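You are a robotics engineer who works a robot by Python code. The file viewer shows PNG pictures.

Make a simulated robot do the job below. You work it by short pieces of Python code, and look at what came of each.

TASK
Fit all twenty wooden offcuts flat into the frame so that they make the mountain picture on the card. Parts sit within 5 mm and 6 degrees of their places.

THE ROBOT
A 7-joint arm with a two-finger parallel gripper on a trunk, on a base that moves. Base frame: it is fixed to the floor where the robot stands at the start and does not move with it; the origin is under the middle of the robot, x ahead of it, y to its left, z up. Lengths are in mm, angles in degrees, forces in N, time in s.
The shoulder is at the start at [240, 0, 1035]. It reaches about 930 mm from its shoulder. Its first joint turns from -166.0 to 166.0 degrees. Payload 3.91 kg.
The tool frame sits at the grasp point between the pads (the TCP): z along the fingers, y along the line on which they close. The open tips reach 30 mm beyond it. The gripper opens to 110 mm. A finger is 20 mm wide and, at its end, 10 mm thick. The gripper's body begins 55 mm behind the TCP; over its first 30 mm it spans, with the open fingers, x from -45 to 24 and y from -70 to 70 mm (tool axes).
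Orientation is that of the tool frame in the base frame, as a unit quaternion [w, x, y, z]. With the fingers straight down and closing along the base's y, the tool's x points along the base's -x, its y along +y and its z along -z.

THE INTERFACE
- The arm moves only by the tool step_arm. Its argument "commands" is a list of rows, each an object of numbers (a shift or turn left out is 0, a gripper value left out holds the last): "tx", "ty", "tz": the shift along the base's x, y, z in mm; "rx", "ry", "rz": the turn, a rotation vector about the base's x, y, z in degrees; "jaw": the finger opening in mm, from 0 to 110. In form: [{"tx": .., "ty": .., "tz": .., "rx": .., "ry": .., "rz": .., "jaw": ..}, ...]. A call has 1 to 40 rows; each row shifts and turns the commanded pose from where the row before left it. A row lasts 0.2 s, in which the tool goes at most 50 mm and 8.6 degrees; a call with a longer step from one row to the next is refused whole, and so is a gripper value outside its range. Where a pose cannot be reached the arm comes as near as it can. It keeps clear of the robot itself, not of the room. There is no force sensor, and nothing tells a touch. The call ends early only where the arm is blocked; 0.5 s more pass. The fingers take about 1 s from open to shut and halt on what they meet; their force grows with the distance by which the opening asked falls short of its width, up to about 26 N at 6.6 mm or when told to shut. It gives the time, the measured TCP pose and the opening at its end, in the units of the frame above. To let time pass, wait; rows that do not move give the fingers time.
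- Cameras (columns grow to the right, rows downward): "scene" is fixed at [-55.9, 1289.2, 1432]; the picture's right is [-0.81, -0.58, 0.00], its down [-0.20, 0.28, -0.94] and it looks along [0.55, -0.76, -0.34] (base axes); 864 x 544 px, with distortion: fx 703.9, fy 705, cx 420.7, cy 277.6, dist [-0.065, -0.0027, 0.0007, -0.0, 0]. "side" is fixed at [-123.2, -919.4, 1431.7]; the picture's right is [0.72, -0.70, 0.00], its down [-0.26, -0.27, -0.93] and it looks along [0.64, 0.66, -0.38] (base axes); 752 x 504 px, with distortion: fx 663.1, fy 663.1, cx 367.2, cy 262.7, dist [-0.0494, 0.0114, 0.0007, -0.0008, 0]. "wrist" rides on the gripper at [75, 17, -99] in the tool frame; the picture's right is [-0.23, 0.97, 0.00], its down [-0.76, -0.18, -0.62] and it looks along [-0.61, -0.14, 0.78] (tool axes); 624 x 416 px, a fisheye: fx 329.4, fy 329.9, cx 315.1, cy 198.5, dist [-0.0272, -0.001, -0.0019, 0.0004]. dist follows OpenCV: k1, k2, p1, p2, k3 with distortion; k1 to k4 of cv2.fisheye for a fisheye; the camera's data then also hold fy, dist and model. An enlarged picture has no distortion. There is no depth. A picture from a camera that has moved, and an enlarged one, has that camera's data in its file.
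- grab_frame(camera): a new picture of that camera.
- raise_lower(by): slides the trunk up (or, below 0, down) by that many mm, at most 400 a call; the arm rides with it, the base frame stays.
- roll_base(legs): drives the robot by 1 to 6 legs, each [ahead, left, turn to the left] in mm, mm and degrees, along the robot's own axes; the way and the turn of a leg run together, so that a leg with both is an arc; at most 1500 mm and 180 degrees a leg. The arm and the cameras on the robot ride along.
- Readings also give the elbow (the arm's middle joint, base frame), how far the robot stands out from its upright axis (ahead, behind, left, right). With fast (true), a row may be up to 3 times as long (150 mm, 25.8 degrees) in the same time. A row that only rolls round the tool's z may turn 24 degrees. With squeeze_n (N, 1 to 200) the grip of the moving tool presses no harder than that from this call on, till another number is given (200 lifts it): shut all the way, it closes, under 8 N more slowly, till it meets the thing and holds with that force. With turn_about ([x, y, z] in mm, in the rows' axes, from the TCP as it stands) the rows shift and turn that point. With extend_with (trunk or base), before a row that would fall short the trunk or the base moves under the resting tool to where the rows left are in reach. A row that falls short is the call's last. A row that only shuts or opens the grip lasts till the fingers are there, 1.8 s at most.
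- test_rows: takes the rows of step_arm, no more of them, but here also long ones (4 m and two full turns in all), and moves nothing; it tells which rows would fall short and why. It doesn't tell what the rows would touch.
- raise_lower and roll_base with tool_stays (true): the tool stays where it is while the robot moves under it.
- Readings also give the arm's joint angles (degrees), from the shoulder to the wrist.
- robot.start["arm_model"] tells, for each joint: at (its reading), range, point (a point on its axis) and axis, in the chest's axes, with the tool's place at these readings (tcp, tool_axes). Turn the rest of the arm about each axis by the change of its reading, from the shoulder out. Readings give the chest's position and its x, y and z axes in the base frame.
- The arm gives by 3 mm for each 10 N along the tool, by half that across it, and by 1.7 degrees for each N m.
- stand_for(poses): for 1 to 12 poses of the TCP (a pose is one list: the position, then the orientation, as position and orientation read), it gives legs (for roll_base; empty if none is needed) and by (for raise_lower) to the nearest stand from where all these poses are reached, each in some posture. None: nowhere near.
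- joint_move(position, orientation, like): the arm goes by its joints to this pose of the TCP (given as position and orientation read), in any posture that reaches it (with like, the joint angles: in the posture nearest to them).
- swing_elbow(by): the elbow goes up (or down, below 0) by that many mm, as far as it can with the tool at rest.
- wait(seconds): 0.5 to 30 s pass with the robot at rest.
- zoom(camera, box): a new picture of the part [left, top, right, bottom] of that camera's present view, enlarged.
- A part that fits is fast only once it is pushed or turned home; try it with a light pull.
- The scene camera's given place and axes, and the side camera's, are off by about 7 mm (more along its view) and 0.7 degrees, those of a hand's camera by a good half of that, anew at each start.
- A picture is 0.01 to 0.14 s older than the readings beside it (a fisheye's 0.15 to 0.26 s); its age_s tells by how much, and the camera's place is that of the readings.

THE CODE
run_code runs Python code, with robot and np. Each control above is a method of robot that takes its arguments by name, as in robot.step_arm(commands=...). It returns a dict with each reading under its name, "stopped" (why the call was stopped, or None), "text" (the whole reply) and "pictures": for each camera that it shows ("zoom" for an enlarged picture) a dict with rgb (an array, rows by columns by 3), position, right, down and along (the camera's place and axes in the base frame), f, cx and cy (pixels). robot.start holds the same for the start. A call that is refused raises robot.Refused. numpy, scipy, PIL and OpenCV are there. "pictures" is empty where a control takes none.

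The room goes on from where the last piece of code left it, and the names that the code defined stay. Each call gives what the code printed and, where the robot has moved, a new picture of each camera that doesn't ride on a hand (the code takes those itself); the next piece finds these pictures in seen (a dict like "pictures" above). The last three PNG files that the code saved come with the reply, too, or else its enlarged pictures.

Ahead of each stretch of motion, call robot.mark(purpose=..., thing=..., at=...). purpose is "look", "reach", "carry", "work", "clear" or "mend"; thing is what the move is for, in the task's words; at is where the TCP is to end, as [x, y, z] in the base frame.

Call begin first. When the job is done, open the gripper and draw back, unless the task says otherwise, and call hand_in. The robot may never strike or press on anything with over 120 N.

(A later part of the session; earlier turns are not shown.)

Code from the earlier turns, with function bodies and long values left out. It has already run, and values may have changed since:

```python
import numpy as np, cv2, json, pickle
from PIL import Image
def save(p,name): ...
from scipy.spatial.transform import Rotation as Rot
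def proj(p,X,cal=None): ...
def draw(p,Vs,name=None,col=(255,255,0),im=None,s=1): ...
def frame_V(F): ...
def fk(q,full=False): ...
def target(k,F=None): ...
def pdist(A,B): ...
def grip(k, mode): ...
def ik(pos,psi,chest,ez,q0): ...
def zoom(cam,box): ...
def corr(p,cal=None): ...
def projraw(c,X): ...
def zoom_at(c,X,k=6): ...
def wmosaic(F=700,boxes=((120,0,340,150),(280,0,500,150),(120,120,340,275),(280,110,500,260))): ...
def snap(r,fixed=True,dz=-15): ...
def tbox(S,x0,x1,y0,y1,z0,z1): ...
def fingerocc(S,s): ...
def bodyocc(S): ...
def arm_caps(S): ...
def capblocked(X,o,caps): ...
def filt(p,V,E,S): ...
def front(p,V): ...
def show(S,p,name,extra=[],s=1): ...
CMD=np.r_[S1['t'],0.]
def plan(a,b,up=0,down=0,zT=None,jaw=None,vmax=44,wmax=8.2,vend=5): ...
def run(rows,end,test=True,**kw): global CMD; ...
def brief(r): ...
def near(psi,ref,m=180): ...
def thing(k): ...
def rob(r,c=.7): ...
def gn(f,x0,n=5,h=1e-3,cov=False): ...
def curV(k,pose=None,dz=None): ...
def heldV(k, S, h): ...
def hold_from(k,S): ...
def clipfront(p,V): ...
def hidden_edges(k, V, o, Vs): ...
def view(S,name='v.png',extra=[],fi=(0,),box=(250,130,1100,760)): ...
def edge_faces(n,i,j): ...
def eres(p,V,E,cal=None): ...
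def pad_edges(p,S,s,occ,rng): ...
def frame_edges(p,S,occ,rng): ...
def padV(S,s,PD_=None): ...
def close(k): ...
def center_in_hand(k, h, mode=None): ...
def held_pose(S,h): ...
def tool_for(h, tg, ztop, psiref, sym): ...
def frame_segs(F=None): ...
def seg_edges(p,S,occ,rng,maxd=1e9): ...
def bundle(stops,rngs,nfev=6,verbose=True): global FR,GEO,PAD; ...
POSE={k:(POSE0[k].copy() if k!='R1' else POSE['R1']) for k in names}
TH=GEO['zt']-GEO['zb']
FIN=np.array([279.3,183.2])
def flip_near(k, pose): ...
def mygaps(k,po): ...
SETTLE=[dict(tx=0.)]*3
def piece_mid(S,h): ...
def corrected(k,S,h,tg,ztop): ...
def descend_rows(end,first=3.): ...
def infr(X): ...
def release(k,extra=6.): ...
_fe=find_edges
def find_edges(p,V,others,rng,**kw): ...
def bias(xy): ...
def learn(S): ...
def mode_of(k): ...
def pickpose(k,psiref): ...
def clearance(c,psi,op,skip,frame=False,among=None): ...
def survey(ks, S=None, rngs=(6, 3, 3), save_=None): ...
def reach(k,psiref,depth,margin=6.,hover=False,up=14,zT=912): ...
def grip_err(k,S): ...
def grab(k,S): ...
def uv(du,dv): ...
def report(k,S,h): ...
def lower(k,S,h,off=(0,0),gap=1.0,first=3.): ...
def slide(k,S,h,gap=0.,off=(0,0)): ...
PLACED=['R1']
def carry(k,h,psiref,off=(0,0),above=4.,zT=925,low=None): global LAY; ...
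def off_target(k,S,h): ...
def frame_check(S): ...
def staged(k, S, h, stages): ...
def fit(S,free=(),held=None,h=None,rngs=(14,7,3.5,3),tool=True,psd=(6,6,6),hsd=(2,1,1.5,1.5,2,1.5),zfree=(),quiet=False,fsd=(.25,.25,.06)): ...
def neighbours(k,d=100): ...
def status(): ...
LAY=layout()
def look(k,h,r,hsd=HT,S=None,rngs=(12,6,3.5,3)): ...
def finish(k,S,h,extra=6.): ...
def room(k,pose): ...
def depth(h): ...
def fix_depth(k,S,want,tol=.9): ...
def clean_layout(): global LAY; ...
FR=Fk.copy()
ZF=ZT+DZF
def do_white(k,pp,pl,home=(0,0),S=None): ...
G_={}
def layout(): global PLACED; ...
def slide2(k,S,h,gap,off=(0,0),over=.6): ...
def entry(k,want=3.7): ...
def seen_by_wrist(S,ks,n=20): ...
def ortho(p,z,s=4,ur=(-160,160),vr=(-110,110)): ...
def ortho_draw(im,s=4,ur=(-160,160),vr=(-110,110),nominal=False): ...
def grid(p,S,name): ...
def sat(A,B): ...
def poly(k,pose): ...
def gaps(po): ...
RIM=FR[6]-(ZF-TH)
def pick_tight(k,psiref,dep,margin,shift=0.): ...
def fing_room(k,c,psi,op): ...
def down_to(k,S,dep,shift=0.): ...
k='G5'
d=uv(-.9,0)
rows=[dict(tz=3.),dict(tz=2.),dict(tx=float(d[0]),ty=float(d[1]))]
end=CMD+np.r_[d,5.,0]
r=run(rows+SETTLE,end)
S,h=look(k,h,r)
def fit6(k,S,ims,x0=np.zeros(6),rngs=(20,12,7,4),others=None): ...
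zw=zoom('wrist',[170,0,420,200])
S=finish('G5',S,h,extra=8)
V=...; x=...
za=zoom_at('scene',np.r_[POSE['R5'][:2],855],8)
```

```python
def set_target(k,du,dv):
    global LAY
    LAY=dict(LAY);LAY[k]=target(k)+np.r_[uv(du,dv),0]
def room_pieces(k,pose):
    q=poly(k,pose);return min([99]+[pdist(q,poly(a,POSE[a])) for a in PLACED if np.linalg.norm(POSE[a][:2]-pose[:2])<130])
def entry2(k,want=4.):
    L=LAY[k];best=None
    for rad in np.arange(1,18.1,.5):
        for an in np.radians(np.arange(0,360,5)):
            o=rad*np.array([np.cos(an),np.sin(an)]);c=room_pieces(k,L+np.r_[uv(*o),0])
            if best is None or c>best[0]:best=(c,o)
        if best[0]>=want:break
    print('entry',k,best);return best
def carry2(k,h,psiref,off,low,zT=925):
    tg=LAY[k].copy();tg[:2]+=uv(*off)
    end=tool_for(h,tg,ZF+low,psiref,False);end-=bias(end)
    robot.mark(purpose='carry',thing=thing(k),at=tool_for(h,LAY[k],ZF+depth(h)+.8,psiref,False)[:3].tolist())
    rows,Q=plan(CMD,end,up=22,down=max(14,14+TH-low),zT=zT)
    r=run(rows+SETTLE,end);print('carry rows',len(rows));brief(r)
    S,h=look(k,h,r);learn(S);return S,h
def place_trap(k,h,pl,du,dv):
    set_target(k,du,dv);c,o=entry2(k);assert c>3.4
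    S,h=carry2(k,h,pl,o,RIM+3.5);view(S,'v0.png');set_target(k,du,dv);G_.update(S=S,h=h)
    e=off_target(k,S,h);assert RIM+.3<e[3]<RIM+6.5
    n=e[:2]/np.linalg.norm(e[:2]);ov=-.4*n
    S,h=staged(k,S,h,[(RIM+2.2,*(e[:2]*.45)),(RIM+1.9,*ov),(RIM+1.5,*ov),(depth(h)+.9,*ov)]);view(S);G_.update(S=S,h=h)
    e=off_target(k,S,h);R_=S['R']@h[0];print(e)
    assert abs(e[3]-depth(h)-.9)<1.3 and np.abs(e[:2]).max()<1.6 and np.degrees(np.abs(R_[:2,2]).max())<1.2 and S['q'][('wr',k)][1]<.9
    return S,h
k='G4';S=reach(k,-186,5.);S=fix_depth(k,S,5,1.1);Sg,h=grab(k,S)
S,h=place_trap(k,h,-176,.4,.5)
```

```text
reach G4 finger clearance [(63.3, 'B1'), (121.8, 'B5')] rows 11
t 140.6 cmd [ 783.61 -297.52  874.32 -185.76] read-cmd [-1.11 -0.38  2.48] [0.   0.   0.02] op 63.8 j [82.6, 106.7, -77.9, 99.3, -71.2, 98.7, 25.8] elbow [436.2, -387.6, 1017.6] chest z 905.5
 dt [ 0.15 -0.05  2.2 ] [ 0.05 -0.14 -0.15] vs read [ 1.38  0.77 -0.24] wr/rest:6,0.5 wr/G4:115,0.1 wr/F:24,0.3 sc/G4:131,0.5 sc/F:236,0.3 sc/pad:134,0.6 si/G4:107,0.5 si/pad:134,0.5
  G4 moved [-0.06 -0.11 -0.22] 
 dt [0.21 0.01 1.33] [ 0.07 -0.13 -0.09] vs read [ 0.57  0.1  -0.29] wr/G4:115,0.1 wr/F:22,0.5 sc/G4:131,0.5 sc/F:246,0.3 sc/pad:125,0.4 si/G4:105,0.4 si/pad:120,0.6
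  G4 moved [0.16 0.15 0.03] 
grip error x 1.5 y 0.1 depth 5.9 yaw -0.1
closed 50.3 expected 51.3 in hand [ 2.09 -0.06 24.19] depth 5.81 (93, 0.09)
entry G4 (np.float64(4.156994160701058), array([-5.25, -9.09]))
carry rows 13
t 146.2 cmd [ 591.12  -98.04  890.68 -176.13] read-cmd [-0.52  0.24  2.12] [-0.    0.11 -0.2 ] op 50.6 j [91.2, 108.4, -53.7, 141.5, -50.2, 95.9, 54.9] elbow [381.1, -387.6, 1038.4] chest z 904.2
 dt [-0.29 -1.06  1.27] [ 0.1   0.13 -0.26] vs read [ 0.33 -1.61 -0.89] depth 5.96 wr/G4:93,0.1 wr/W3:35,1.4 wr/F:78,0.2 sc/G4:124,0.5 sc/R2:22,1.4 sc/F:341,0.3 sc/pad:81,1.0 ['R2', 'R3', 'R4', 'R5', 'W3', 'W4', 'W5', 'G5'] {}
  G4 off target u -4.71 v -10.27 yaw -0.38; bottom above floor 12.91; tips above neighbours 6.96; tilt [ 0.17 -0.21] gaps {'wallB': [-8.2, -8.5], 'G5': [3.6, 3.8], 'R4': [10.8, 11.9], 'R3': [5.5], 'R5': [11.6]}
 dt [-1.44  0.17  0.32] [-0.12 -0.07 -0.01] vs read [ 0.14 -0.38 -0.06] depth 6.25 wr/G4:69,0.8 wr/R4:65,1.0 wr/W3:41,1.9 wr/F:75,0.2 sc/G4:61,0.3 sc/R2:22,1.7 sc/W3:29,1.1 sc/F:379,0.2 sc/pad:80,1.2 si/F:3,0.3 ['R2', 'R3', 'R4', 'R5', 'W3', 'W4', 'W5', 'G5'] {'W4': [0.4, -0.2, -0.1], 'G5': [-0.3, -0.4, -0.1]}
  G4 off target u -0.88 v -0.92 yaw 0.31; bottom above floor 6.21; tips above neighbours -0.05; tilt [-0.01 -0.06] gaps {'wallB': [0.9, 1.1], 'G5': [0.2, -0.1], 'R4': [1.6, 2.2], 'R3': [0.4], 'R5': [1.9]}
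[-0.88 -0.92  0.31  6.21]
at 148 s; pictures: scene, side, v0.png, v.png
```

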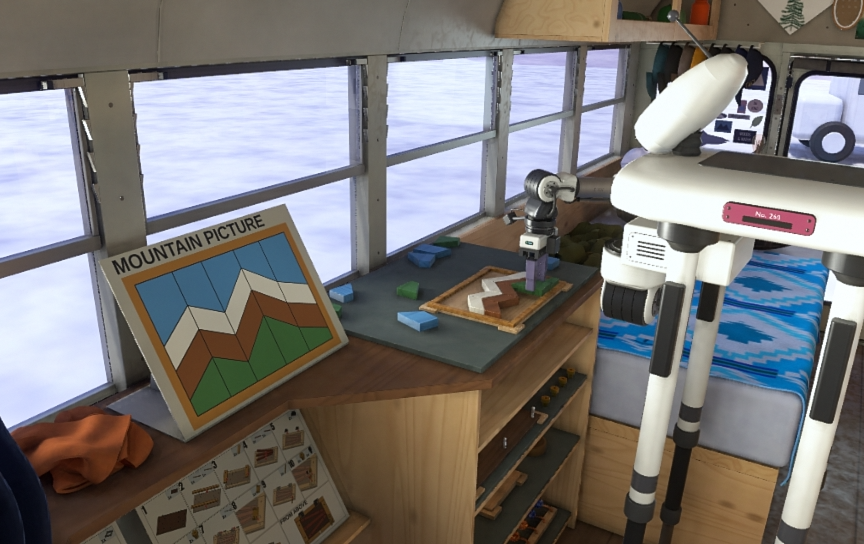

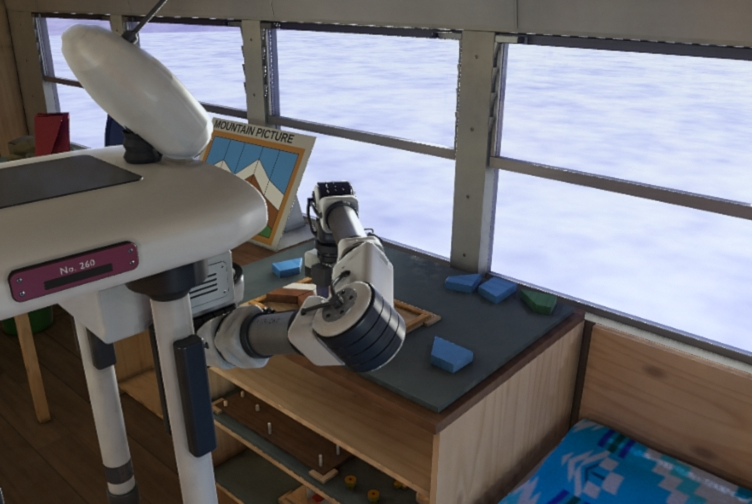

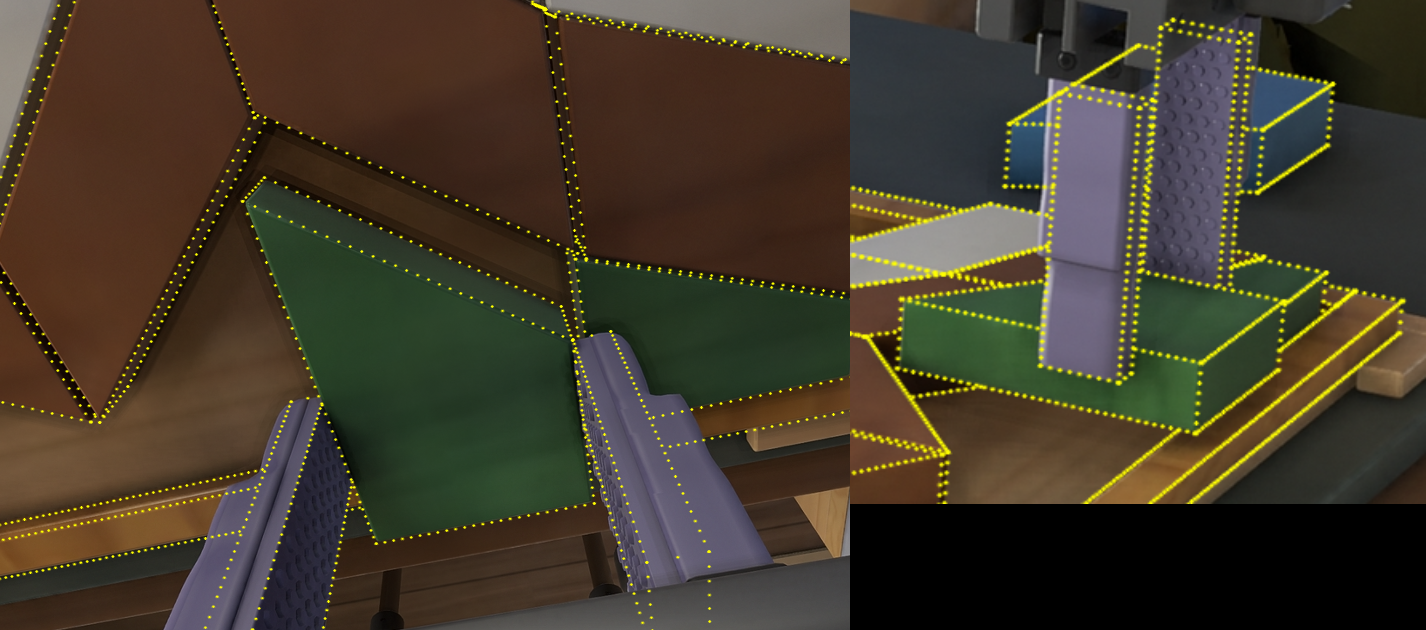

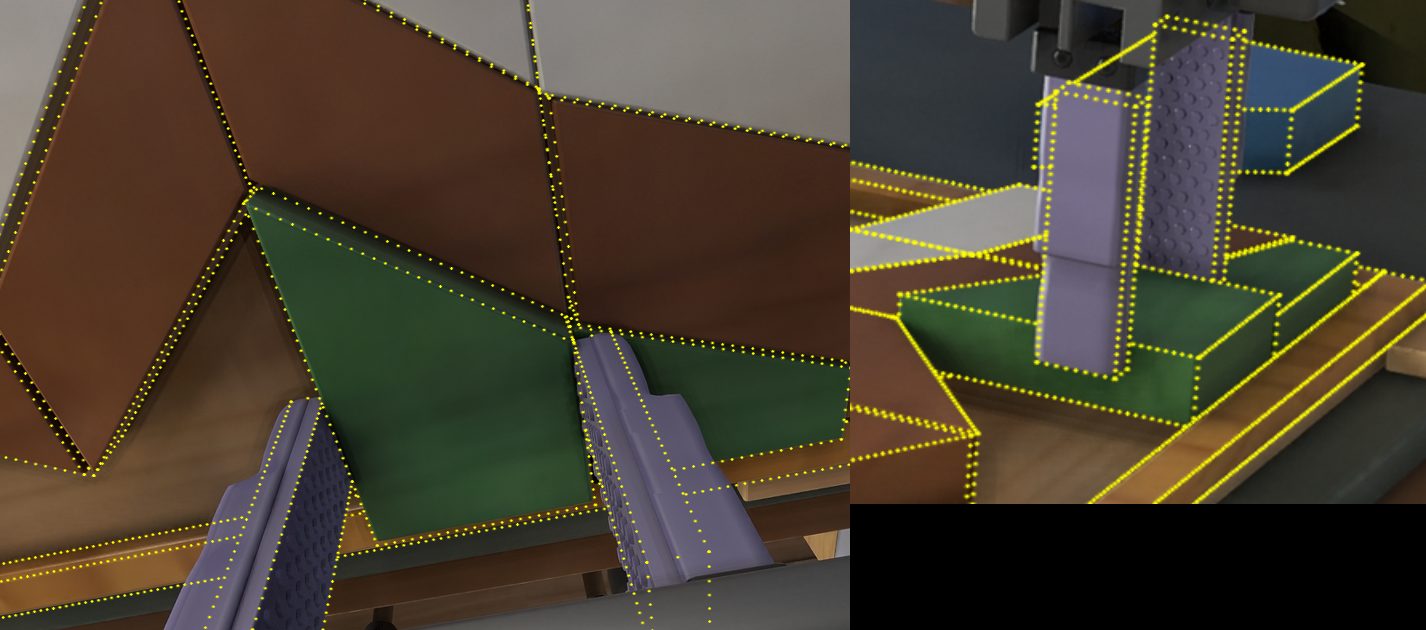

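```python
S,h=look(k,h,None,S=S,hsd=(1.5,.5,1.5,1,3,1),rngs=(12,8,5,3));print(infr(heldV(k,S,h))[4:])
S=finish(k,S,h);view(S)
def flat_check(ks,S):
    for a in ks:
        x,V=fit6(a,S,[S['w'],S['fix'][0]],rngs=(12,7,4));print(a,'6-dof offset',x)
flat_check(['G4'],S);status()
```

```text
dt [-1.47  0.18  0.29] [-0.13 -0.08 -0.  ] vs read [ 0.11 -0.37 -0.09] depth 6.65 wr/G4:68,0.5 wr/W3:41,1.9 wr/F:75,0.1 sc/G4:60,0.4 sc/R2:22,1.8 sc/W3:29,1.0 sc/F:371,0.2 sc/pad:80,1.2 si/F:3,0.3 ['R2', 'R3', 'R4', 'R5', 'W3', 'W4', 'W5', 'G5'] {'R4': [0.6, -0.2, -0.2], 'G5': [-0.1, -0.4, -0.0]}
  G4 off target u -0.78 v -1.73 yaw 0.26; bottom above floor 6.58; tips above neighbours -0.07; tilt [0.06 0.03] gaps {'wallB': [0.1, 0.3], 'G5': [0.5, 0.2], 'R4': [2.8, 3.2], 'R3': [1.1], 'R5': [2.3]}
[[ 30.52 -91.55   6.6 ]
 [ 81.78 -91.31   6.62]
 [ 81.6  -51.88   6.58]
 [ 30.16 -14.7    6.51]]
released G4 shift [ 0.93  0.76 -0.4 ] from nominal u -1.2 v -0.4 yaw -0.1 {'wallB': [1.2, 1.1], 'G5': [1.4, 1.4], 'R4': [2.0, 2.6], 'R3': [0.2], 'R5': [2.5]} {('wr', 'G4'): (90, 0.35), ('sc', 'G4'): (38, 0.37)}
G4 6-dof offset [ 0.06 -0.06  0.13 -0.27 -0.32 -0.06]
{'R1': [-0.0, -1.1, 0.2], 'R2': [-0.4, -0.9, 0.3], 'R3': [0.2, -1.5, 0.6], 'R4': [-0.3, 0.5, 0.4], 'R5': [0.2, 0.1, 0.4], 'W1': [1.1, -1.4, 0.8], 'W2': [1.0, -1.3, -0.4], 'W3': [0.4, -0.0, -0.1], 'W4': [-0.5, -0.4, 0.2], 'W5': [-1.5, -0.2, 0.2], 'G5': [-0.8, 0.5, -0.1], 'G4': [-1.2, -0.4, -0.1]}
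at 149 s; pictures: scene, side, v.png
```

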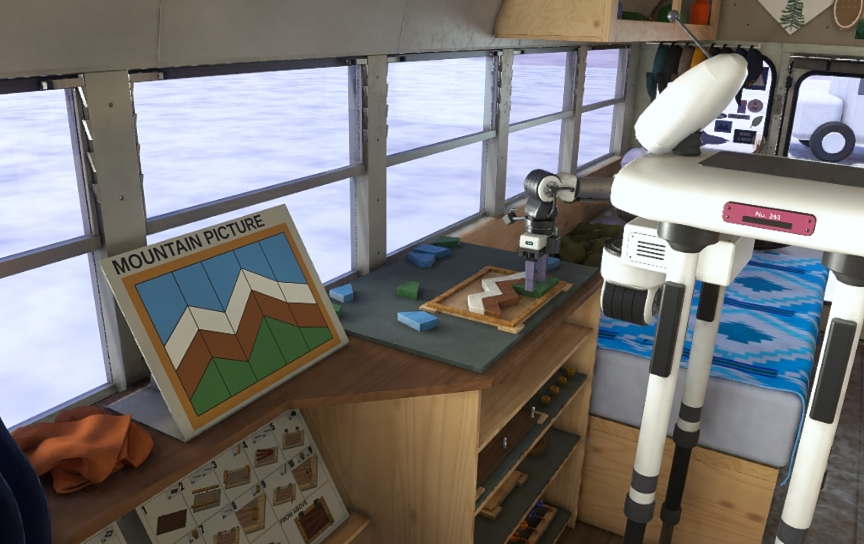

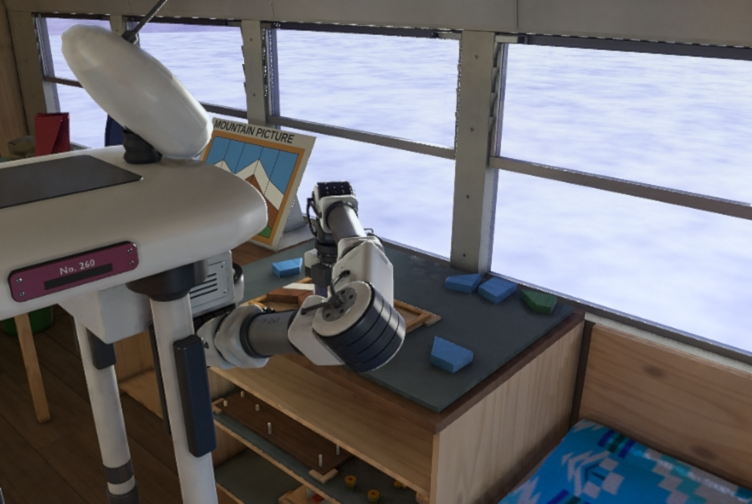

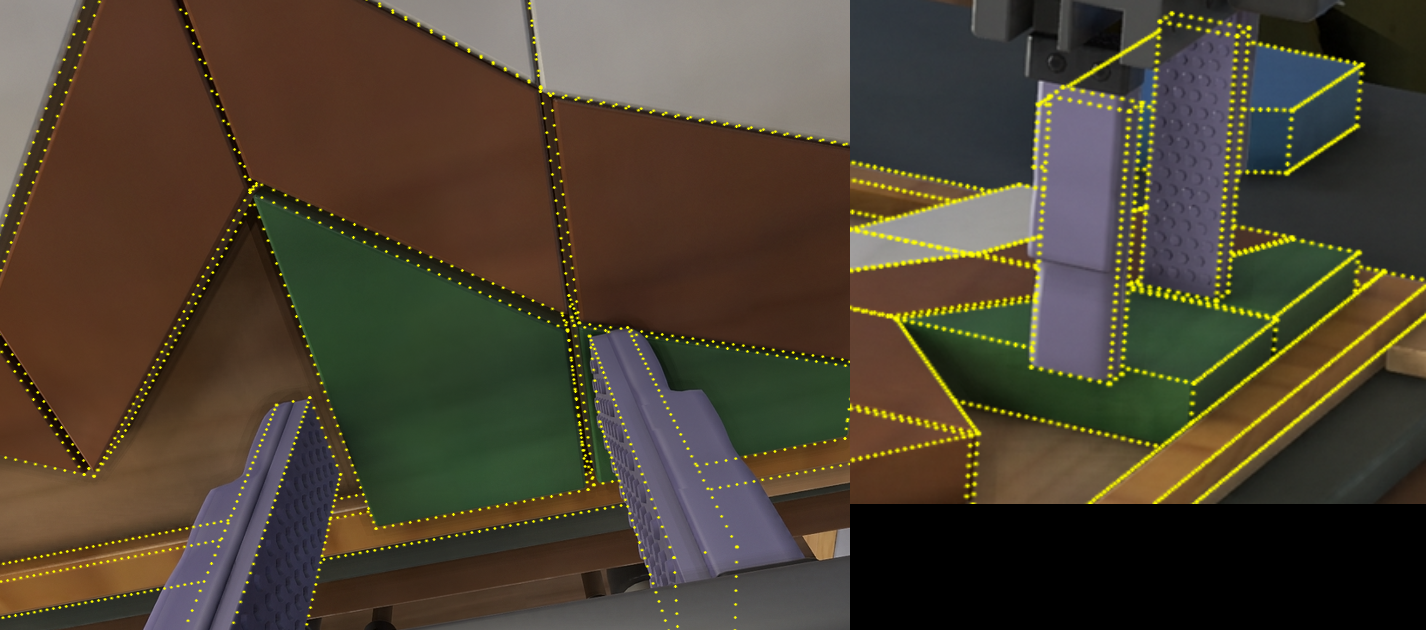

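```python
def place_trap(k,h,pl,du,dv,want=4.):
    set_target(k,du,dv);c,o=entry2(k,want);assert c>want-.6
    S,h=carry2(k,h,pl,o,RIM+3.3);view(S,'v0.png');set_target(k,du,dv);G_.update(S=S,h=h)
    e=off_target(k,S,h);assert RIM+.3<e[3]<RIM+6.5
    n=e[:2]/np.linalg.norm(e[:2]);ov=-.9*n
    S,h=staged(k,S,h,[(RIM+2.4,*(e[:2]*.5)),(RIM+2.2,*(e[:2]*.1)),(RIM+2.,*ov)]);view(S);G_.update(S=S,h=h)
    return S,h
def wallgap(k,S,h):
    q=infr(heldV(k,S,h))[4:,:2];return (FIN/2-np.abs(q)).min()
def sink(k,S,h,corr_=(0,0),clear=1.):
    e=off_target(k,S,h);d=np.r_[uv(*corr_),depth(h)+clear-e[3],0];print('sink by',d)
    rows=([dict(tx=float(d[0]),ty=float(d[1]))] if np.abs(d[:2]).max()>0 else [])+[dict(tz=float(d[2]*.55)),dict(tz=float(d[2]*.45))]
    r=run(rows+SETTLE,CMD+d);S,h=look(k,h,r);view(S);G_.update(S=S,h=h);return S,h
def ok_to_release(k,S,h):
    e=off_target(k,S,h);R_=S['R']@h[0]
    return -.6<e[3]-depth(h)<2.2 and e[3]<RIM-.7 and np.abs(e[:2]).max()<2 and np.degrees(np.abs(R_[:2,2]).max())<1.2 and S['q'][('wr',k)][1]<1.
k='G3';S=reach(k,-70,5.);S=fix_depth(k,S,5,1.1);Sg,h=grab(k,S)
S,h=place_trap(k,h,-176,.5,.5);print('wall gap',wallgap(k,S,h))
```

```text
reach G3 finger clearance [(61.6, 'B5'), (144.0, 'B3')] rows 18
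t 153.7 cmd [ 976.46 -309.34  874.31  -70.2 ] read-cmd [ 1.34  1.64 -1.01] [-0.09  0.07 -0.01] op 71.3 j [46.1, 102.9, -83.1, 45.9, -85.4, 104.1, -108.7] elbow [627.2, -275.6, 990.8] chest z 904.7
 dt [ 1.45  1.33 -1.71] [-0.01  0.27  0.13] vs read [ 0.27  0.08 -0.04] wr/rest:68,0.6 wr/G3:124,0.1 sc/G3:119,0.3 sc/F:115,0.3 sc/pad:111,0.3 si/G3:149,0.4 si/pad:75,0.6
  G3 moved [ 0.07  0.08 -0.06] 
 dt [ 1.44  1.39 -1.65] [0.07 0.21 0.14] vs read [1.05 0.17 0.36] wr/rest:68,0.5 wr/G3:124,0.1 sc/G3:120,0.3 sc/F:113,0.4 sc/pad:112,0.4 si/G3:151,0.4 si/pad:78,0.5
  G3 moved [-0.01 -0.01  0.04] 
grip error x -1.7 y -0.2 depth 5.0 yaw -0.3
closed 58.4 expected 59.2 in hand [ 6.41  0.03 24.97] depth 5.03 (105, 0.15)
entry G3 (np.float64(4.072745160761522), array([ -4.86, -10.42]))
carry rows 19
t 160.5 cmd [ 579.72  -43.1   891.38 -176.07] read-cmd [ 0.78  2.5  -0.88] [-0.11 -0.12  0.08] op 58.4 j [81.4, 111.4, -52.1, 143.6, -47.5, 92.6, 66.8] elbow [434.3, -369.2, 1055.8] chest z 904.6
 dt [ 1.27  0.17 -0.76] [ 0.08 -0.13 -0.01] vs read [ 0.75 -1.   -0.56] depth 4.94 wr/G3:105,0.2 wr/R1:44,1.2 wr/F:62,0.5 sc/G3:112,0.5 sc/R2:22,1.8 sc/F:372,0.2 sc/pad:111,0.8 ['R1', 'R2', 'R3', 'R4', 'W2', 'W3', 'G5', 'G4'] {}
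  G3 off target u -5.53 v -9.47 yaw -0.07; bottom above floor 10.58; tips above neighbours 5.63; tilt [-0.14  0.01] gaps {'wallB': [-7.4, -7.5], 'G4': [5.1, 4.8], 'R3': [3.4, 4.2], 'R2': [4.9], 'R4': [12.0]}
 dt [ 1.19 -0.09  0.06] [ 0.03 -0.18 -0.13] vs read [ 0.37 -0.5  -0.66] depth 5.02 wr/G3:75,0.3 wr/G4:36,1.4 wr/G5:35,2.1 wr/R1:43,1.0 wr/F:52,0.1 sc/G3:95,0.4 sc/R2:22,1.7 sc/F:409,0.2 sc/pad:112,0.5 ['R1', 'R2', 'R3', 'R4', 'R5', 'W2', 'W3', 'G5', 'G4'] {'R3': [0.1, 0.3, -0.1]}
  G3 off target u 0.76 v 0.37 yaw -0.05; bottom above floor 11.45; tips above neighbours 6.41; tilt [-0.04 -0.03] gaps {'wallB': [2.5, 2.5], 'G4': [-1.0, -1.2], 'R3': [-0.0, 0.6], 'R2': [2.6], 'R4': [0.0]}
wall gap 2.48271958467123
at 162 s; pictures: scene, side, v0.png, v.png
```

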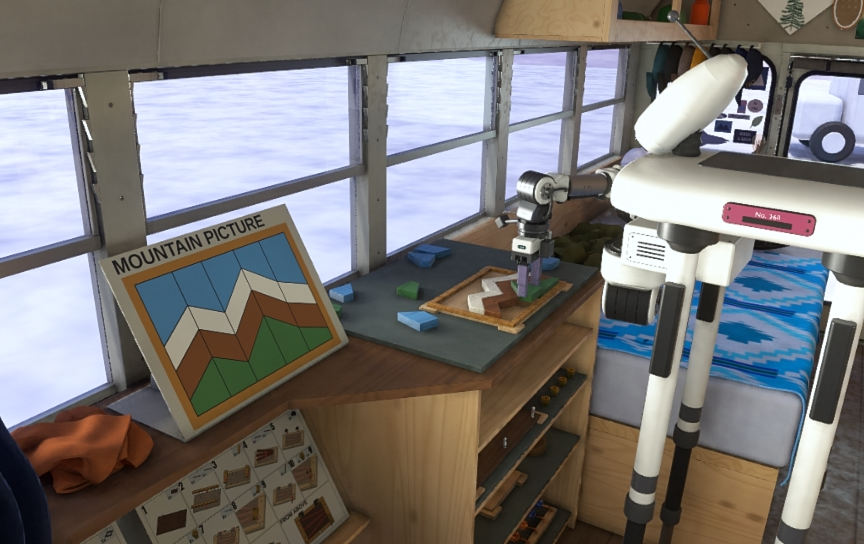

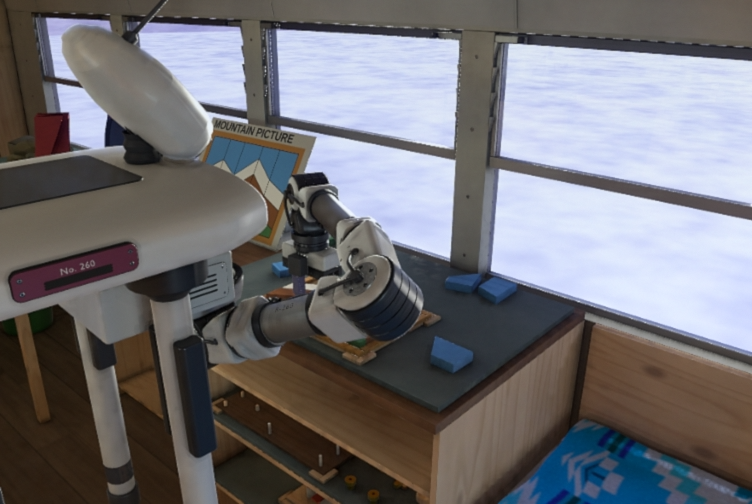

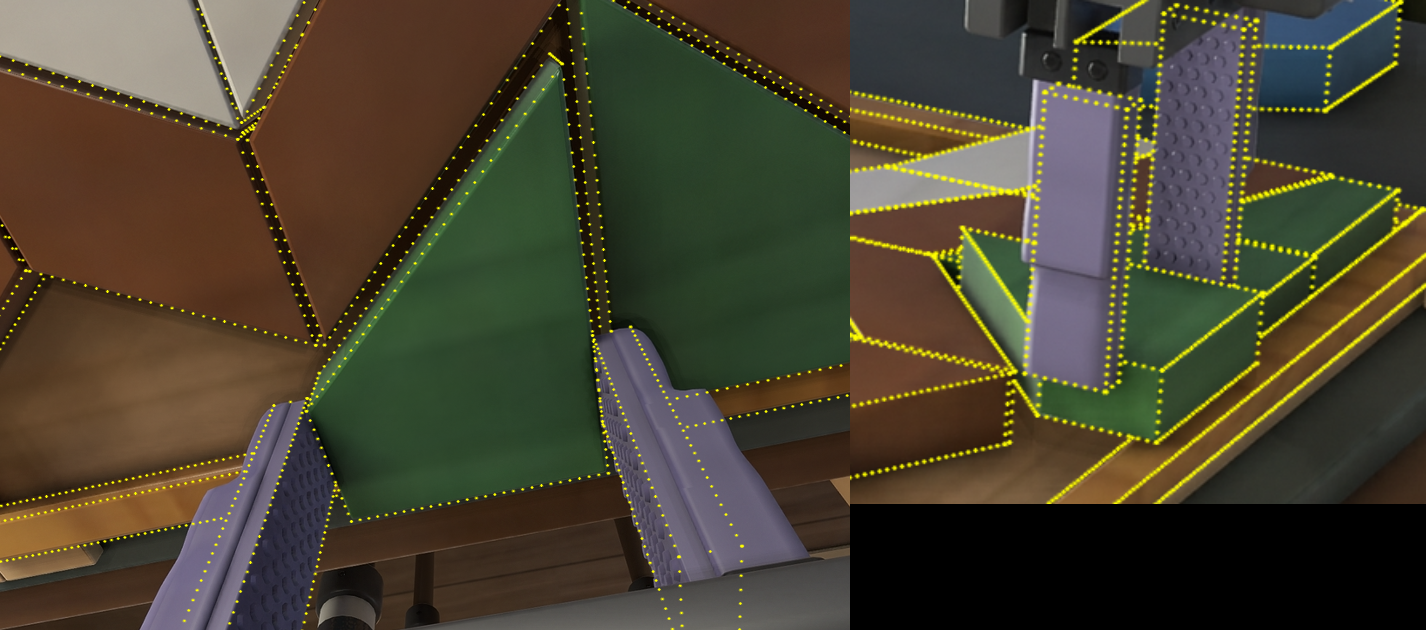

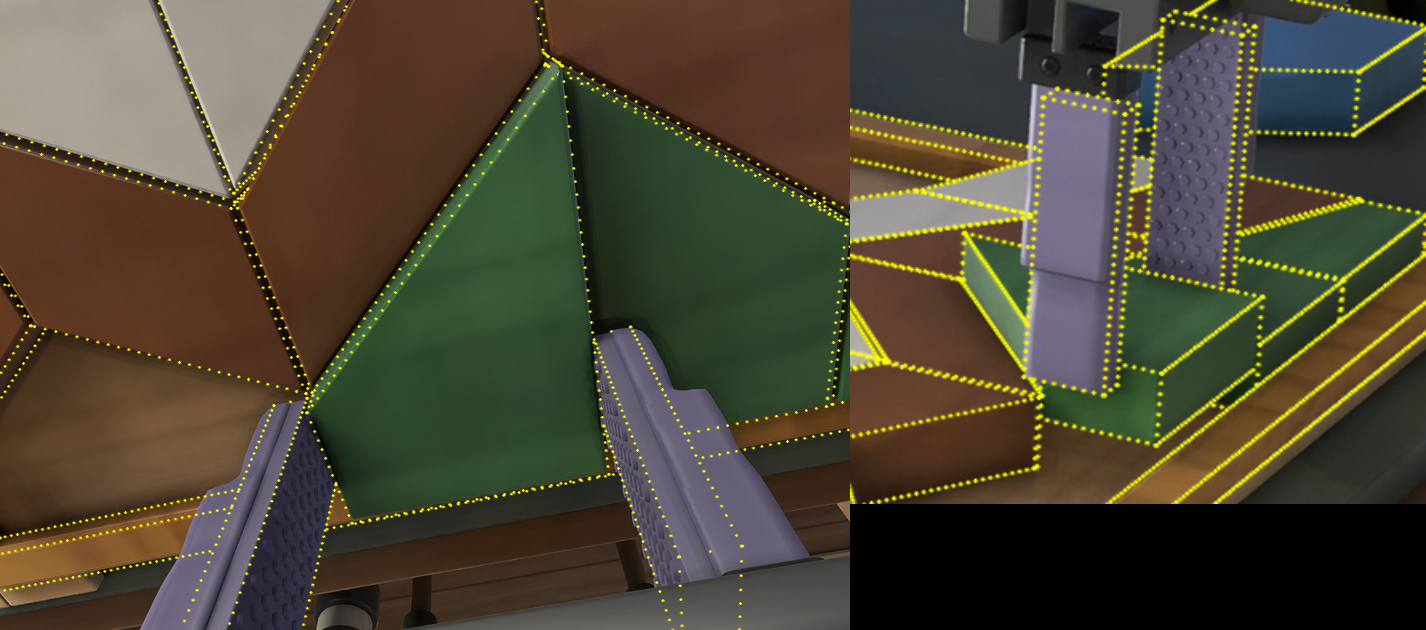

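```python
S,h=sink(k,S,h);assert ok_to_release(k,S,h)
S=finish(k,S,h);flat_check([k],S)
ca=zoom_at('scene',[939,347,1084]);cb=zoom_at('side',[939,347,1084])
o=np.zeros((300,800,3),np.uint8)
for i,p in enumerate((ca,cb)):
    im=p['rgb'].copy();u=proj(p,[939,347,1084])[0];cv2.circle(im,(int(u[0]),int(u[1])),3,(255,0,0),-1);o[:,400*i:400*i+400]=im[int(u[1])-150:int(u[1])+150,int(u[0])-200:int(u[0])+200]
Image.fromarray(o).save('a1.png')
c,psi,w=pickpose('G2',-242);print(c,psi)
q,e,el=ik(np.r_[c,874],psi,np.array([260,-52,905]),1030,np.array([5,110,-90,70,-70,95,110]));T,Rt,pts=fk(q,True);print(q,el,pts[5]+[260,-52,905])
```

```text
sink by [ 0.    0.   -5.43  0.  ]
 dt [ 0.23 -0.64 -0.27] [-0.02 -0.18 -0.07] vs read [ 0.24 -1.14 -0.1 ] depth 4.75 wr/G3:75,0.3 wr/G4:30,1.6 wr/F:75,0.1 sc/G3:58,0.6 sc/R2:20,1.8 sc/F:410,0.2 sc/pad:110,0.5 ['R1', 'R2', 'R3', 'R4', 'R5', 'W2', 'W3', 'G5', 'G4'] {}
  G3 off target u 1.27 v -0.49 yaw -0.03; bottom above floor 5.42; tips above neighbours 0.65; tilt [-0.22  0.07] gaps {'wallB': [1.6, 1.6], 'G4': [-1.4, -1.7], 'R3': [1.3, 1.6], 'R2': [3.1], 'R4': [0.4]}
released G3 shift [-0.    0.39 -0.01] from nominal u 1.6 v 0.1 yaw -0.0 {'wallB': [1.7, 1.7], 'G4': [-1.0, -1.3], 'R3': [1.0, 1.4], 'R2': [2.7], 'R4': [0.6]} {('wr', 'G3'): (64, 0.25), ('sc', 'G3'): (26, 0.4)}
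G3 6-dof offset [-0.14  0.1  -0.33 -0.24  0.52  0.13]
[897.14 269.32] -242.65731994058672
[  2.09 110.7  -93.83  63.42 -69.77  95.87 124.34] [ 698.69  -29.16 1030.  ] [ 897.09  269.25 1079.  ]
at 164 s; pictures: scene, side, v.png, a1.png
```

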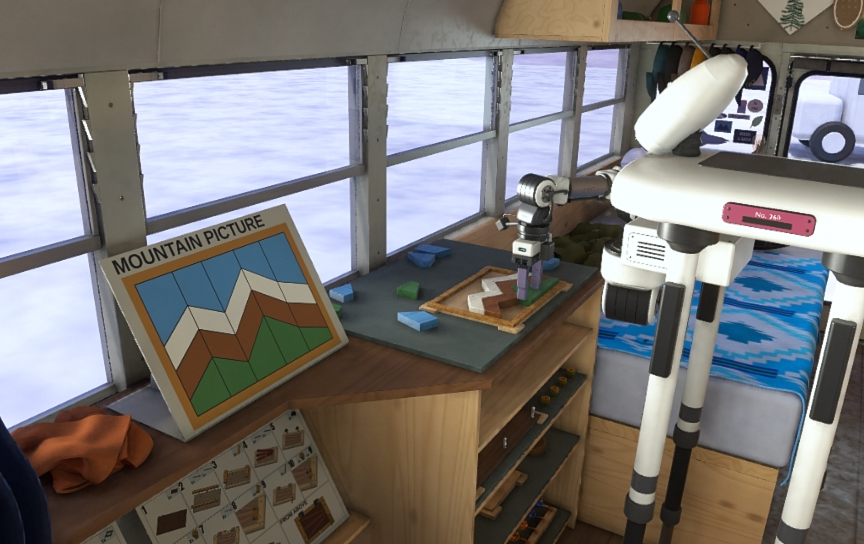

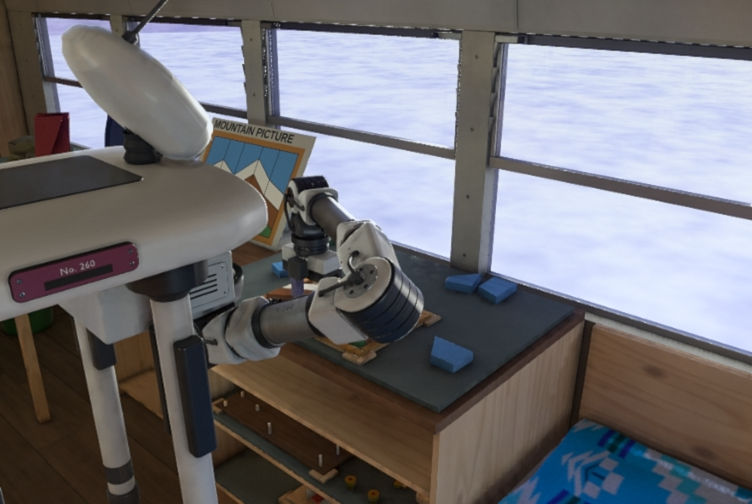

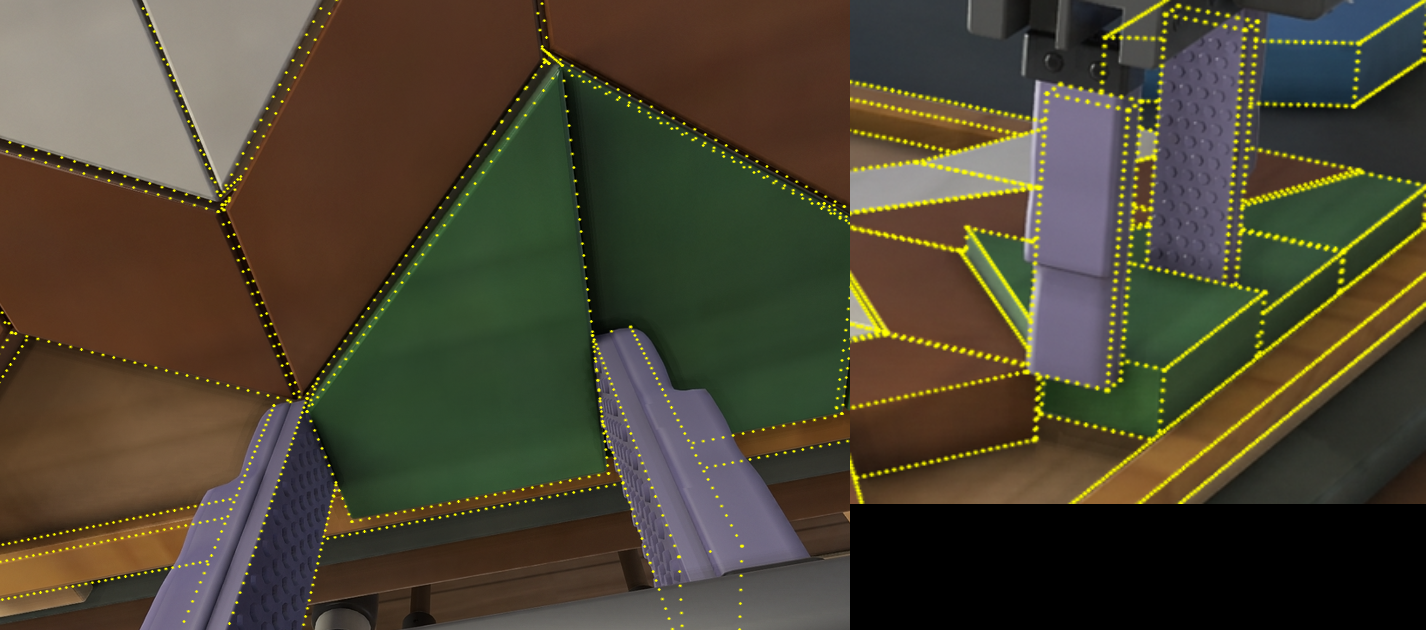

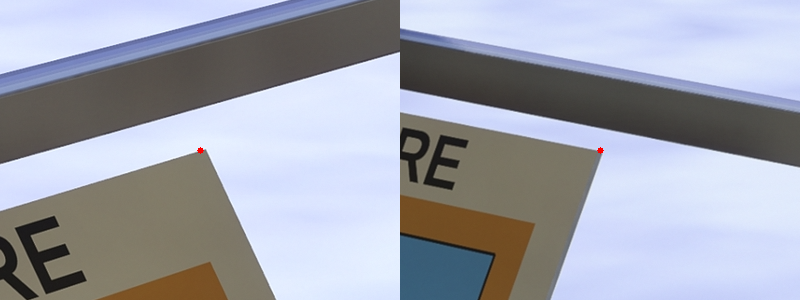

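```python
POSE['G4'][:2]+=uv(1.8,0);POSE['G5'][:2]+=uv(.8,0)
fit(S,free=seen_by_wrist(S,PLACED),psd=(.8,.8,.8),rngs=(12,7,4,3),quiet=True);status()
k='G2';S=reach(k,-242,5.,margin=5.5);S=fix_depth(k,S,5,1.3);Sg,h=grab(k,S)
S,h=place_trap(k,h,-176,.3,.3);print('wall gap',wallgap(k,S,h))
```

```text
{'R1': [0.0, -1.1, 0.2], 'R2': [-0.2, -1.2, 0.3], 'R3': [-0.0, -0.9, 0.1], 'R4': [-0.3, 0.3, 0.3], 'R5': [1.0, 0.4, 0.5], 'W1': [1.3, -1.3, 0.8], 'W2': [1.1, -1.3, -0.2], 'W3': [0.3, -0.1, -0.1], 'W4': [-0.3, -0.3, 0.3], 'W5': [-1.3, -0.0, 0.2], 'G5': [0.6, 0.3, 0.3], 'G4': [1.0, 0.0, -0.2], 'G3': [1.6, 0.1, -0.1]}
reach G2 finger clearance [(62.1, 'B4'), (105.1, 'B2')] rows 15
t 167.6 cmd [ 896.82  269.67  875.35 -242.69] read-cmd [-2.62  0.13 -1.25] [ 0.2  -0.12  0.02] op 60.1 j [2.6, 109.0, -90.8, 64.3, -72.3, 97.3, 125.4] elbow [699.5, -31.0, 1024.3] chest z 906.0
 dt [-2.64 -0.49 -0.32] [ 0.14 -0.08  0.05] vs read [-0.88 -0.    0.36] wr/rest:20,0.1 wr/G2:96,0.2 sc/pad:69,1.1
  G2 moved [1.   1.12 0.3 ] 
grip error x 0.7 y -4.0 depth 4.5 yaw 0.3
Traceback (most recent call last):
  File "code66", line 4, in <module>
    k='G2';S=reach(k,-242,5.,margin=5.5);S=fix_depth(k,S,5,1.3);Sg,h=grab(k,S)
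                                                                     ~~~~^^^^^
  File "code37", line 42, in grab
    assert S['q'].get(('wr',k),(0,9))[0]>35 and S['q'][('wr',k)][1]<1.0 and abs(ex)<3 and abs(ey)<3 and 3.4<dep<9.5
           ^^^^^^^^^^^^^^^^^^^^^^^^^^^^^^^^^^^^^^^^^^^^^^^^^^^^^^^^^^^^^^^^^^^^^^^^^^^^^^^^^^^^^^^^^^^^^^^^^^^^^^^^
AssertionError
at 168 s; pictures: scene, side, 750_zoom.png, 751_zoom.png, 752_zoom.png
```

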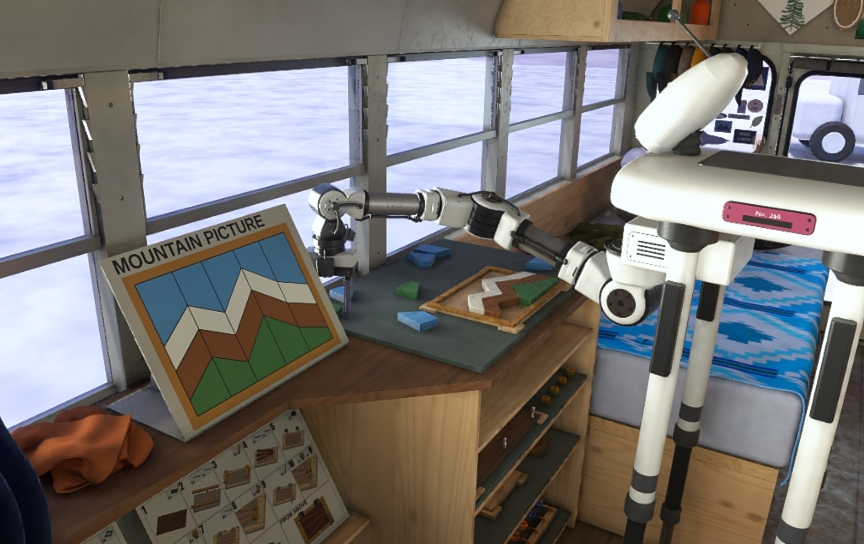

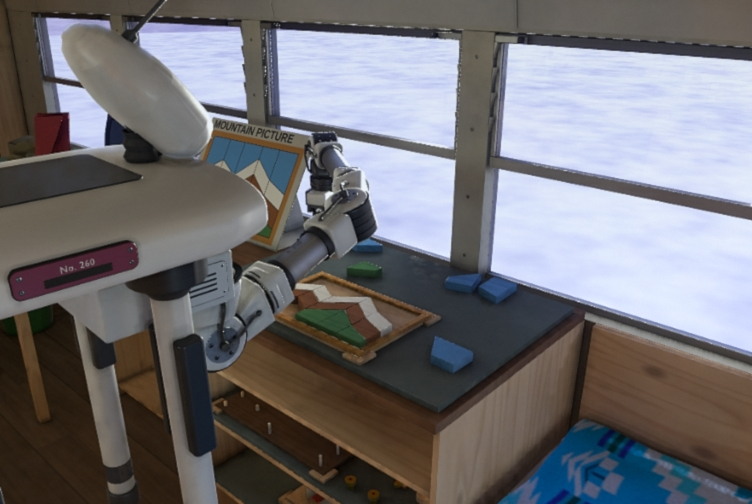

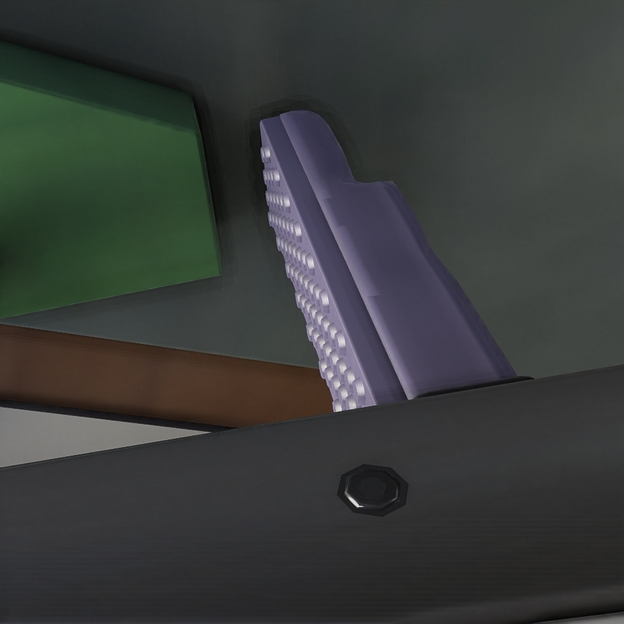

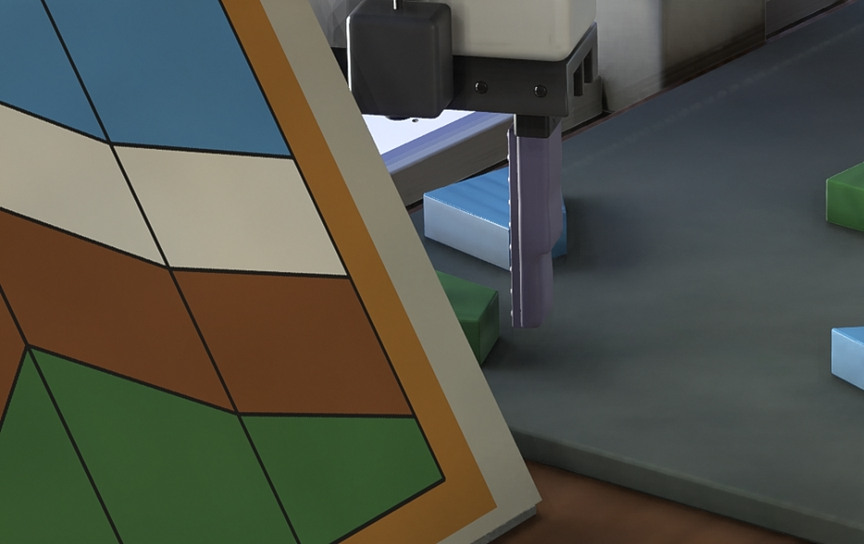

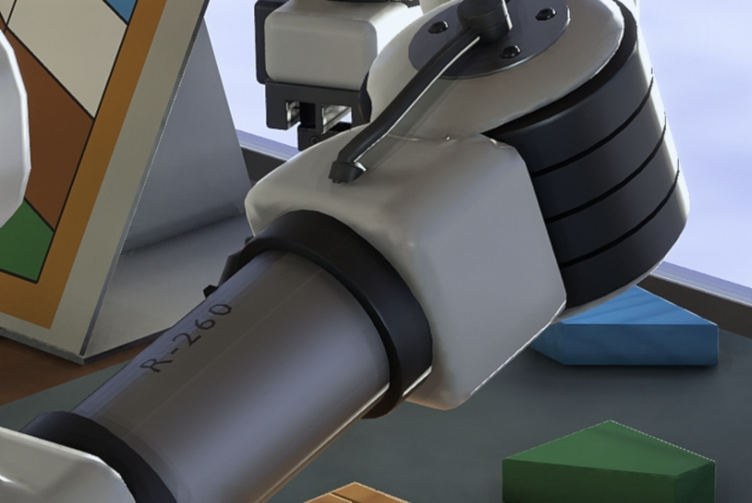

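```python
def grab(k,S):
    ex,ey,dep,ea=grip_err(k,S);print('grip error x %.1f y %.1f depth %.1f yaw %.1f'%(ex,ey,dep,ea))
    w=grip(k,mode_of(k))[2]
    assert S['q'].get(('wr',k),(0,9))[0]>35 and S['q'][('wr',k)][1]<1.0 and abs(ex)<4 and abs(ey)<(S['op']-w)/2-.5 and 3.4<dep<9.5
    r=close(k);S2_=snap(r);h=center_in_hand(k,hold_from(k,S));t,th,_=held_pose(S,h);POSE[k]=np.r_[t[:2],th]
    fit(S2_,free=[k],rngs=(10,5,3,3),quiet=True);h=hold_from(k,S2_);S2_['held']=k;S2_['h']=h
    print('closed',r['grip_width'],'expected %.1f'%w,'in hand',h[1],'depth %.2f'%(30-h[1][2]),S2_['q'].get(('wr',k)))
    assert abs(r['grip_width']-w+.5)<1.6
    return S2_,h
Sg,h=grab(k,S)
S,h=place_trap(k,h,-176,.3,.3);print('wall gap',wallgap(k,S,h))
```

```text
grip error x 0.7 y -4.0 depth 4.5 yaw 0.3
closed 48.5 expected 49.3 in hand [ 4.14 -0.13 25.25] depth 4.75 (75, 0.1)
entry G2 (np.float64(4.231994927492885), array([-2.05, -5.64]))
carry rows 16
t 172.8 cmd [ 577.89    9.67  891.91 -176.4 ] read-cmd [-0.59  2.93 -1.01] [-0.12  0.23  0.07] op 48.5 j [62.6, 105.8, -52.4, 142.7, -50.2, 98.0, 84.7] elbow [541.4, -339.0, 1022.5] chest z 905.6
 dt [ 0.92 -0.02 -0.69] [0.16 0.1  0.11] vs read [ 0.83 -1.85  0.15] depth 4.92 wr/G2:75,0.1 wr/F:61,0.4 sc/G2:97,0.5 sc/W1:39,2.3 sc/F:427,0.2 sc/pad:81,1.1 si/pad:6,0.6 ['R1', 'R2', 'R3', 'W1', 'W2', 'G4', 'G3'] {'R1': [0.1, -0.1, 0.3], 'W1': [0.3, 0.1, -0.1]}
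  G2 off target u -2.51 v -5.22 yaw 0.01; bottom above floor 11.15; tips above neighbours 6.23; tilt [-0.16 -0.16] gaps {'wallB': [-3.3, -3.3], 'G3': [4.7, 4.7], 'R2': [5.4, 5.7], 'R1': [3.8], 'R3': [6.2]}
 dt [ 0.46 -0.42 -0.46] [0.03 0.07 0.1 ] vs read [ 0.8  -1.6  -0.29] depth 5.00 wr/G2:54,0.6 wr/G4:43,1.1 wr/R2:41,1.4 wr/W3:23,1.2 wr/F:59,0.3 sc/G2:88,0.5 sc/W1:39,2.7 sc/F:451,0.2 sc/pad:80,0.7 si/pad:6,0.8 ['R1', 'R2', 'R3', 'W1', 'W2', 'W3', 'G4', 'G3'] {'R2': [0.1, -0.4, -0.0]}
  G2 off target u 0.89 v 0.31 yaw 0.09; bottom above floor 10.86; tips above neighbours 5.86; tilt [-0.16 -0.11] gaps {'wallB': [2.2, 2.2], 'G3': [1.1, 1.1], 'R2': [-0.8, -0.6], 'R1': [2.1], 'R3': [0.0]}
wall gap 2.2018804434044483
at 174 s; pictures: scene, side, v0.png, v.png
```

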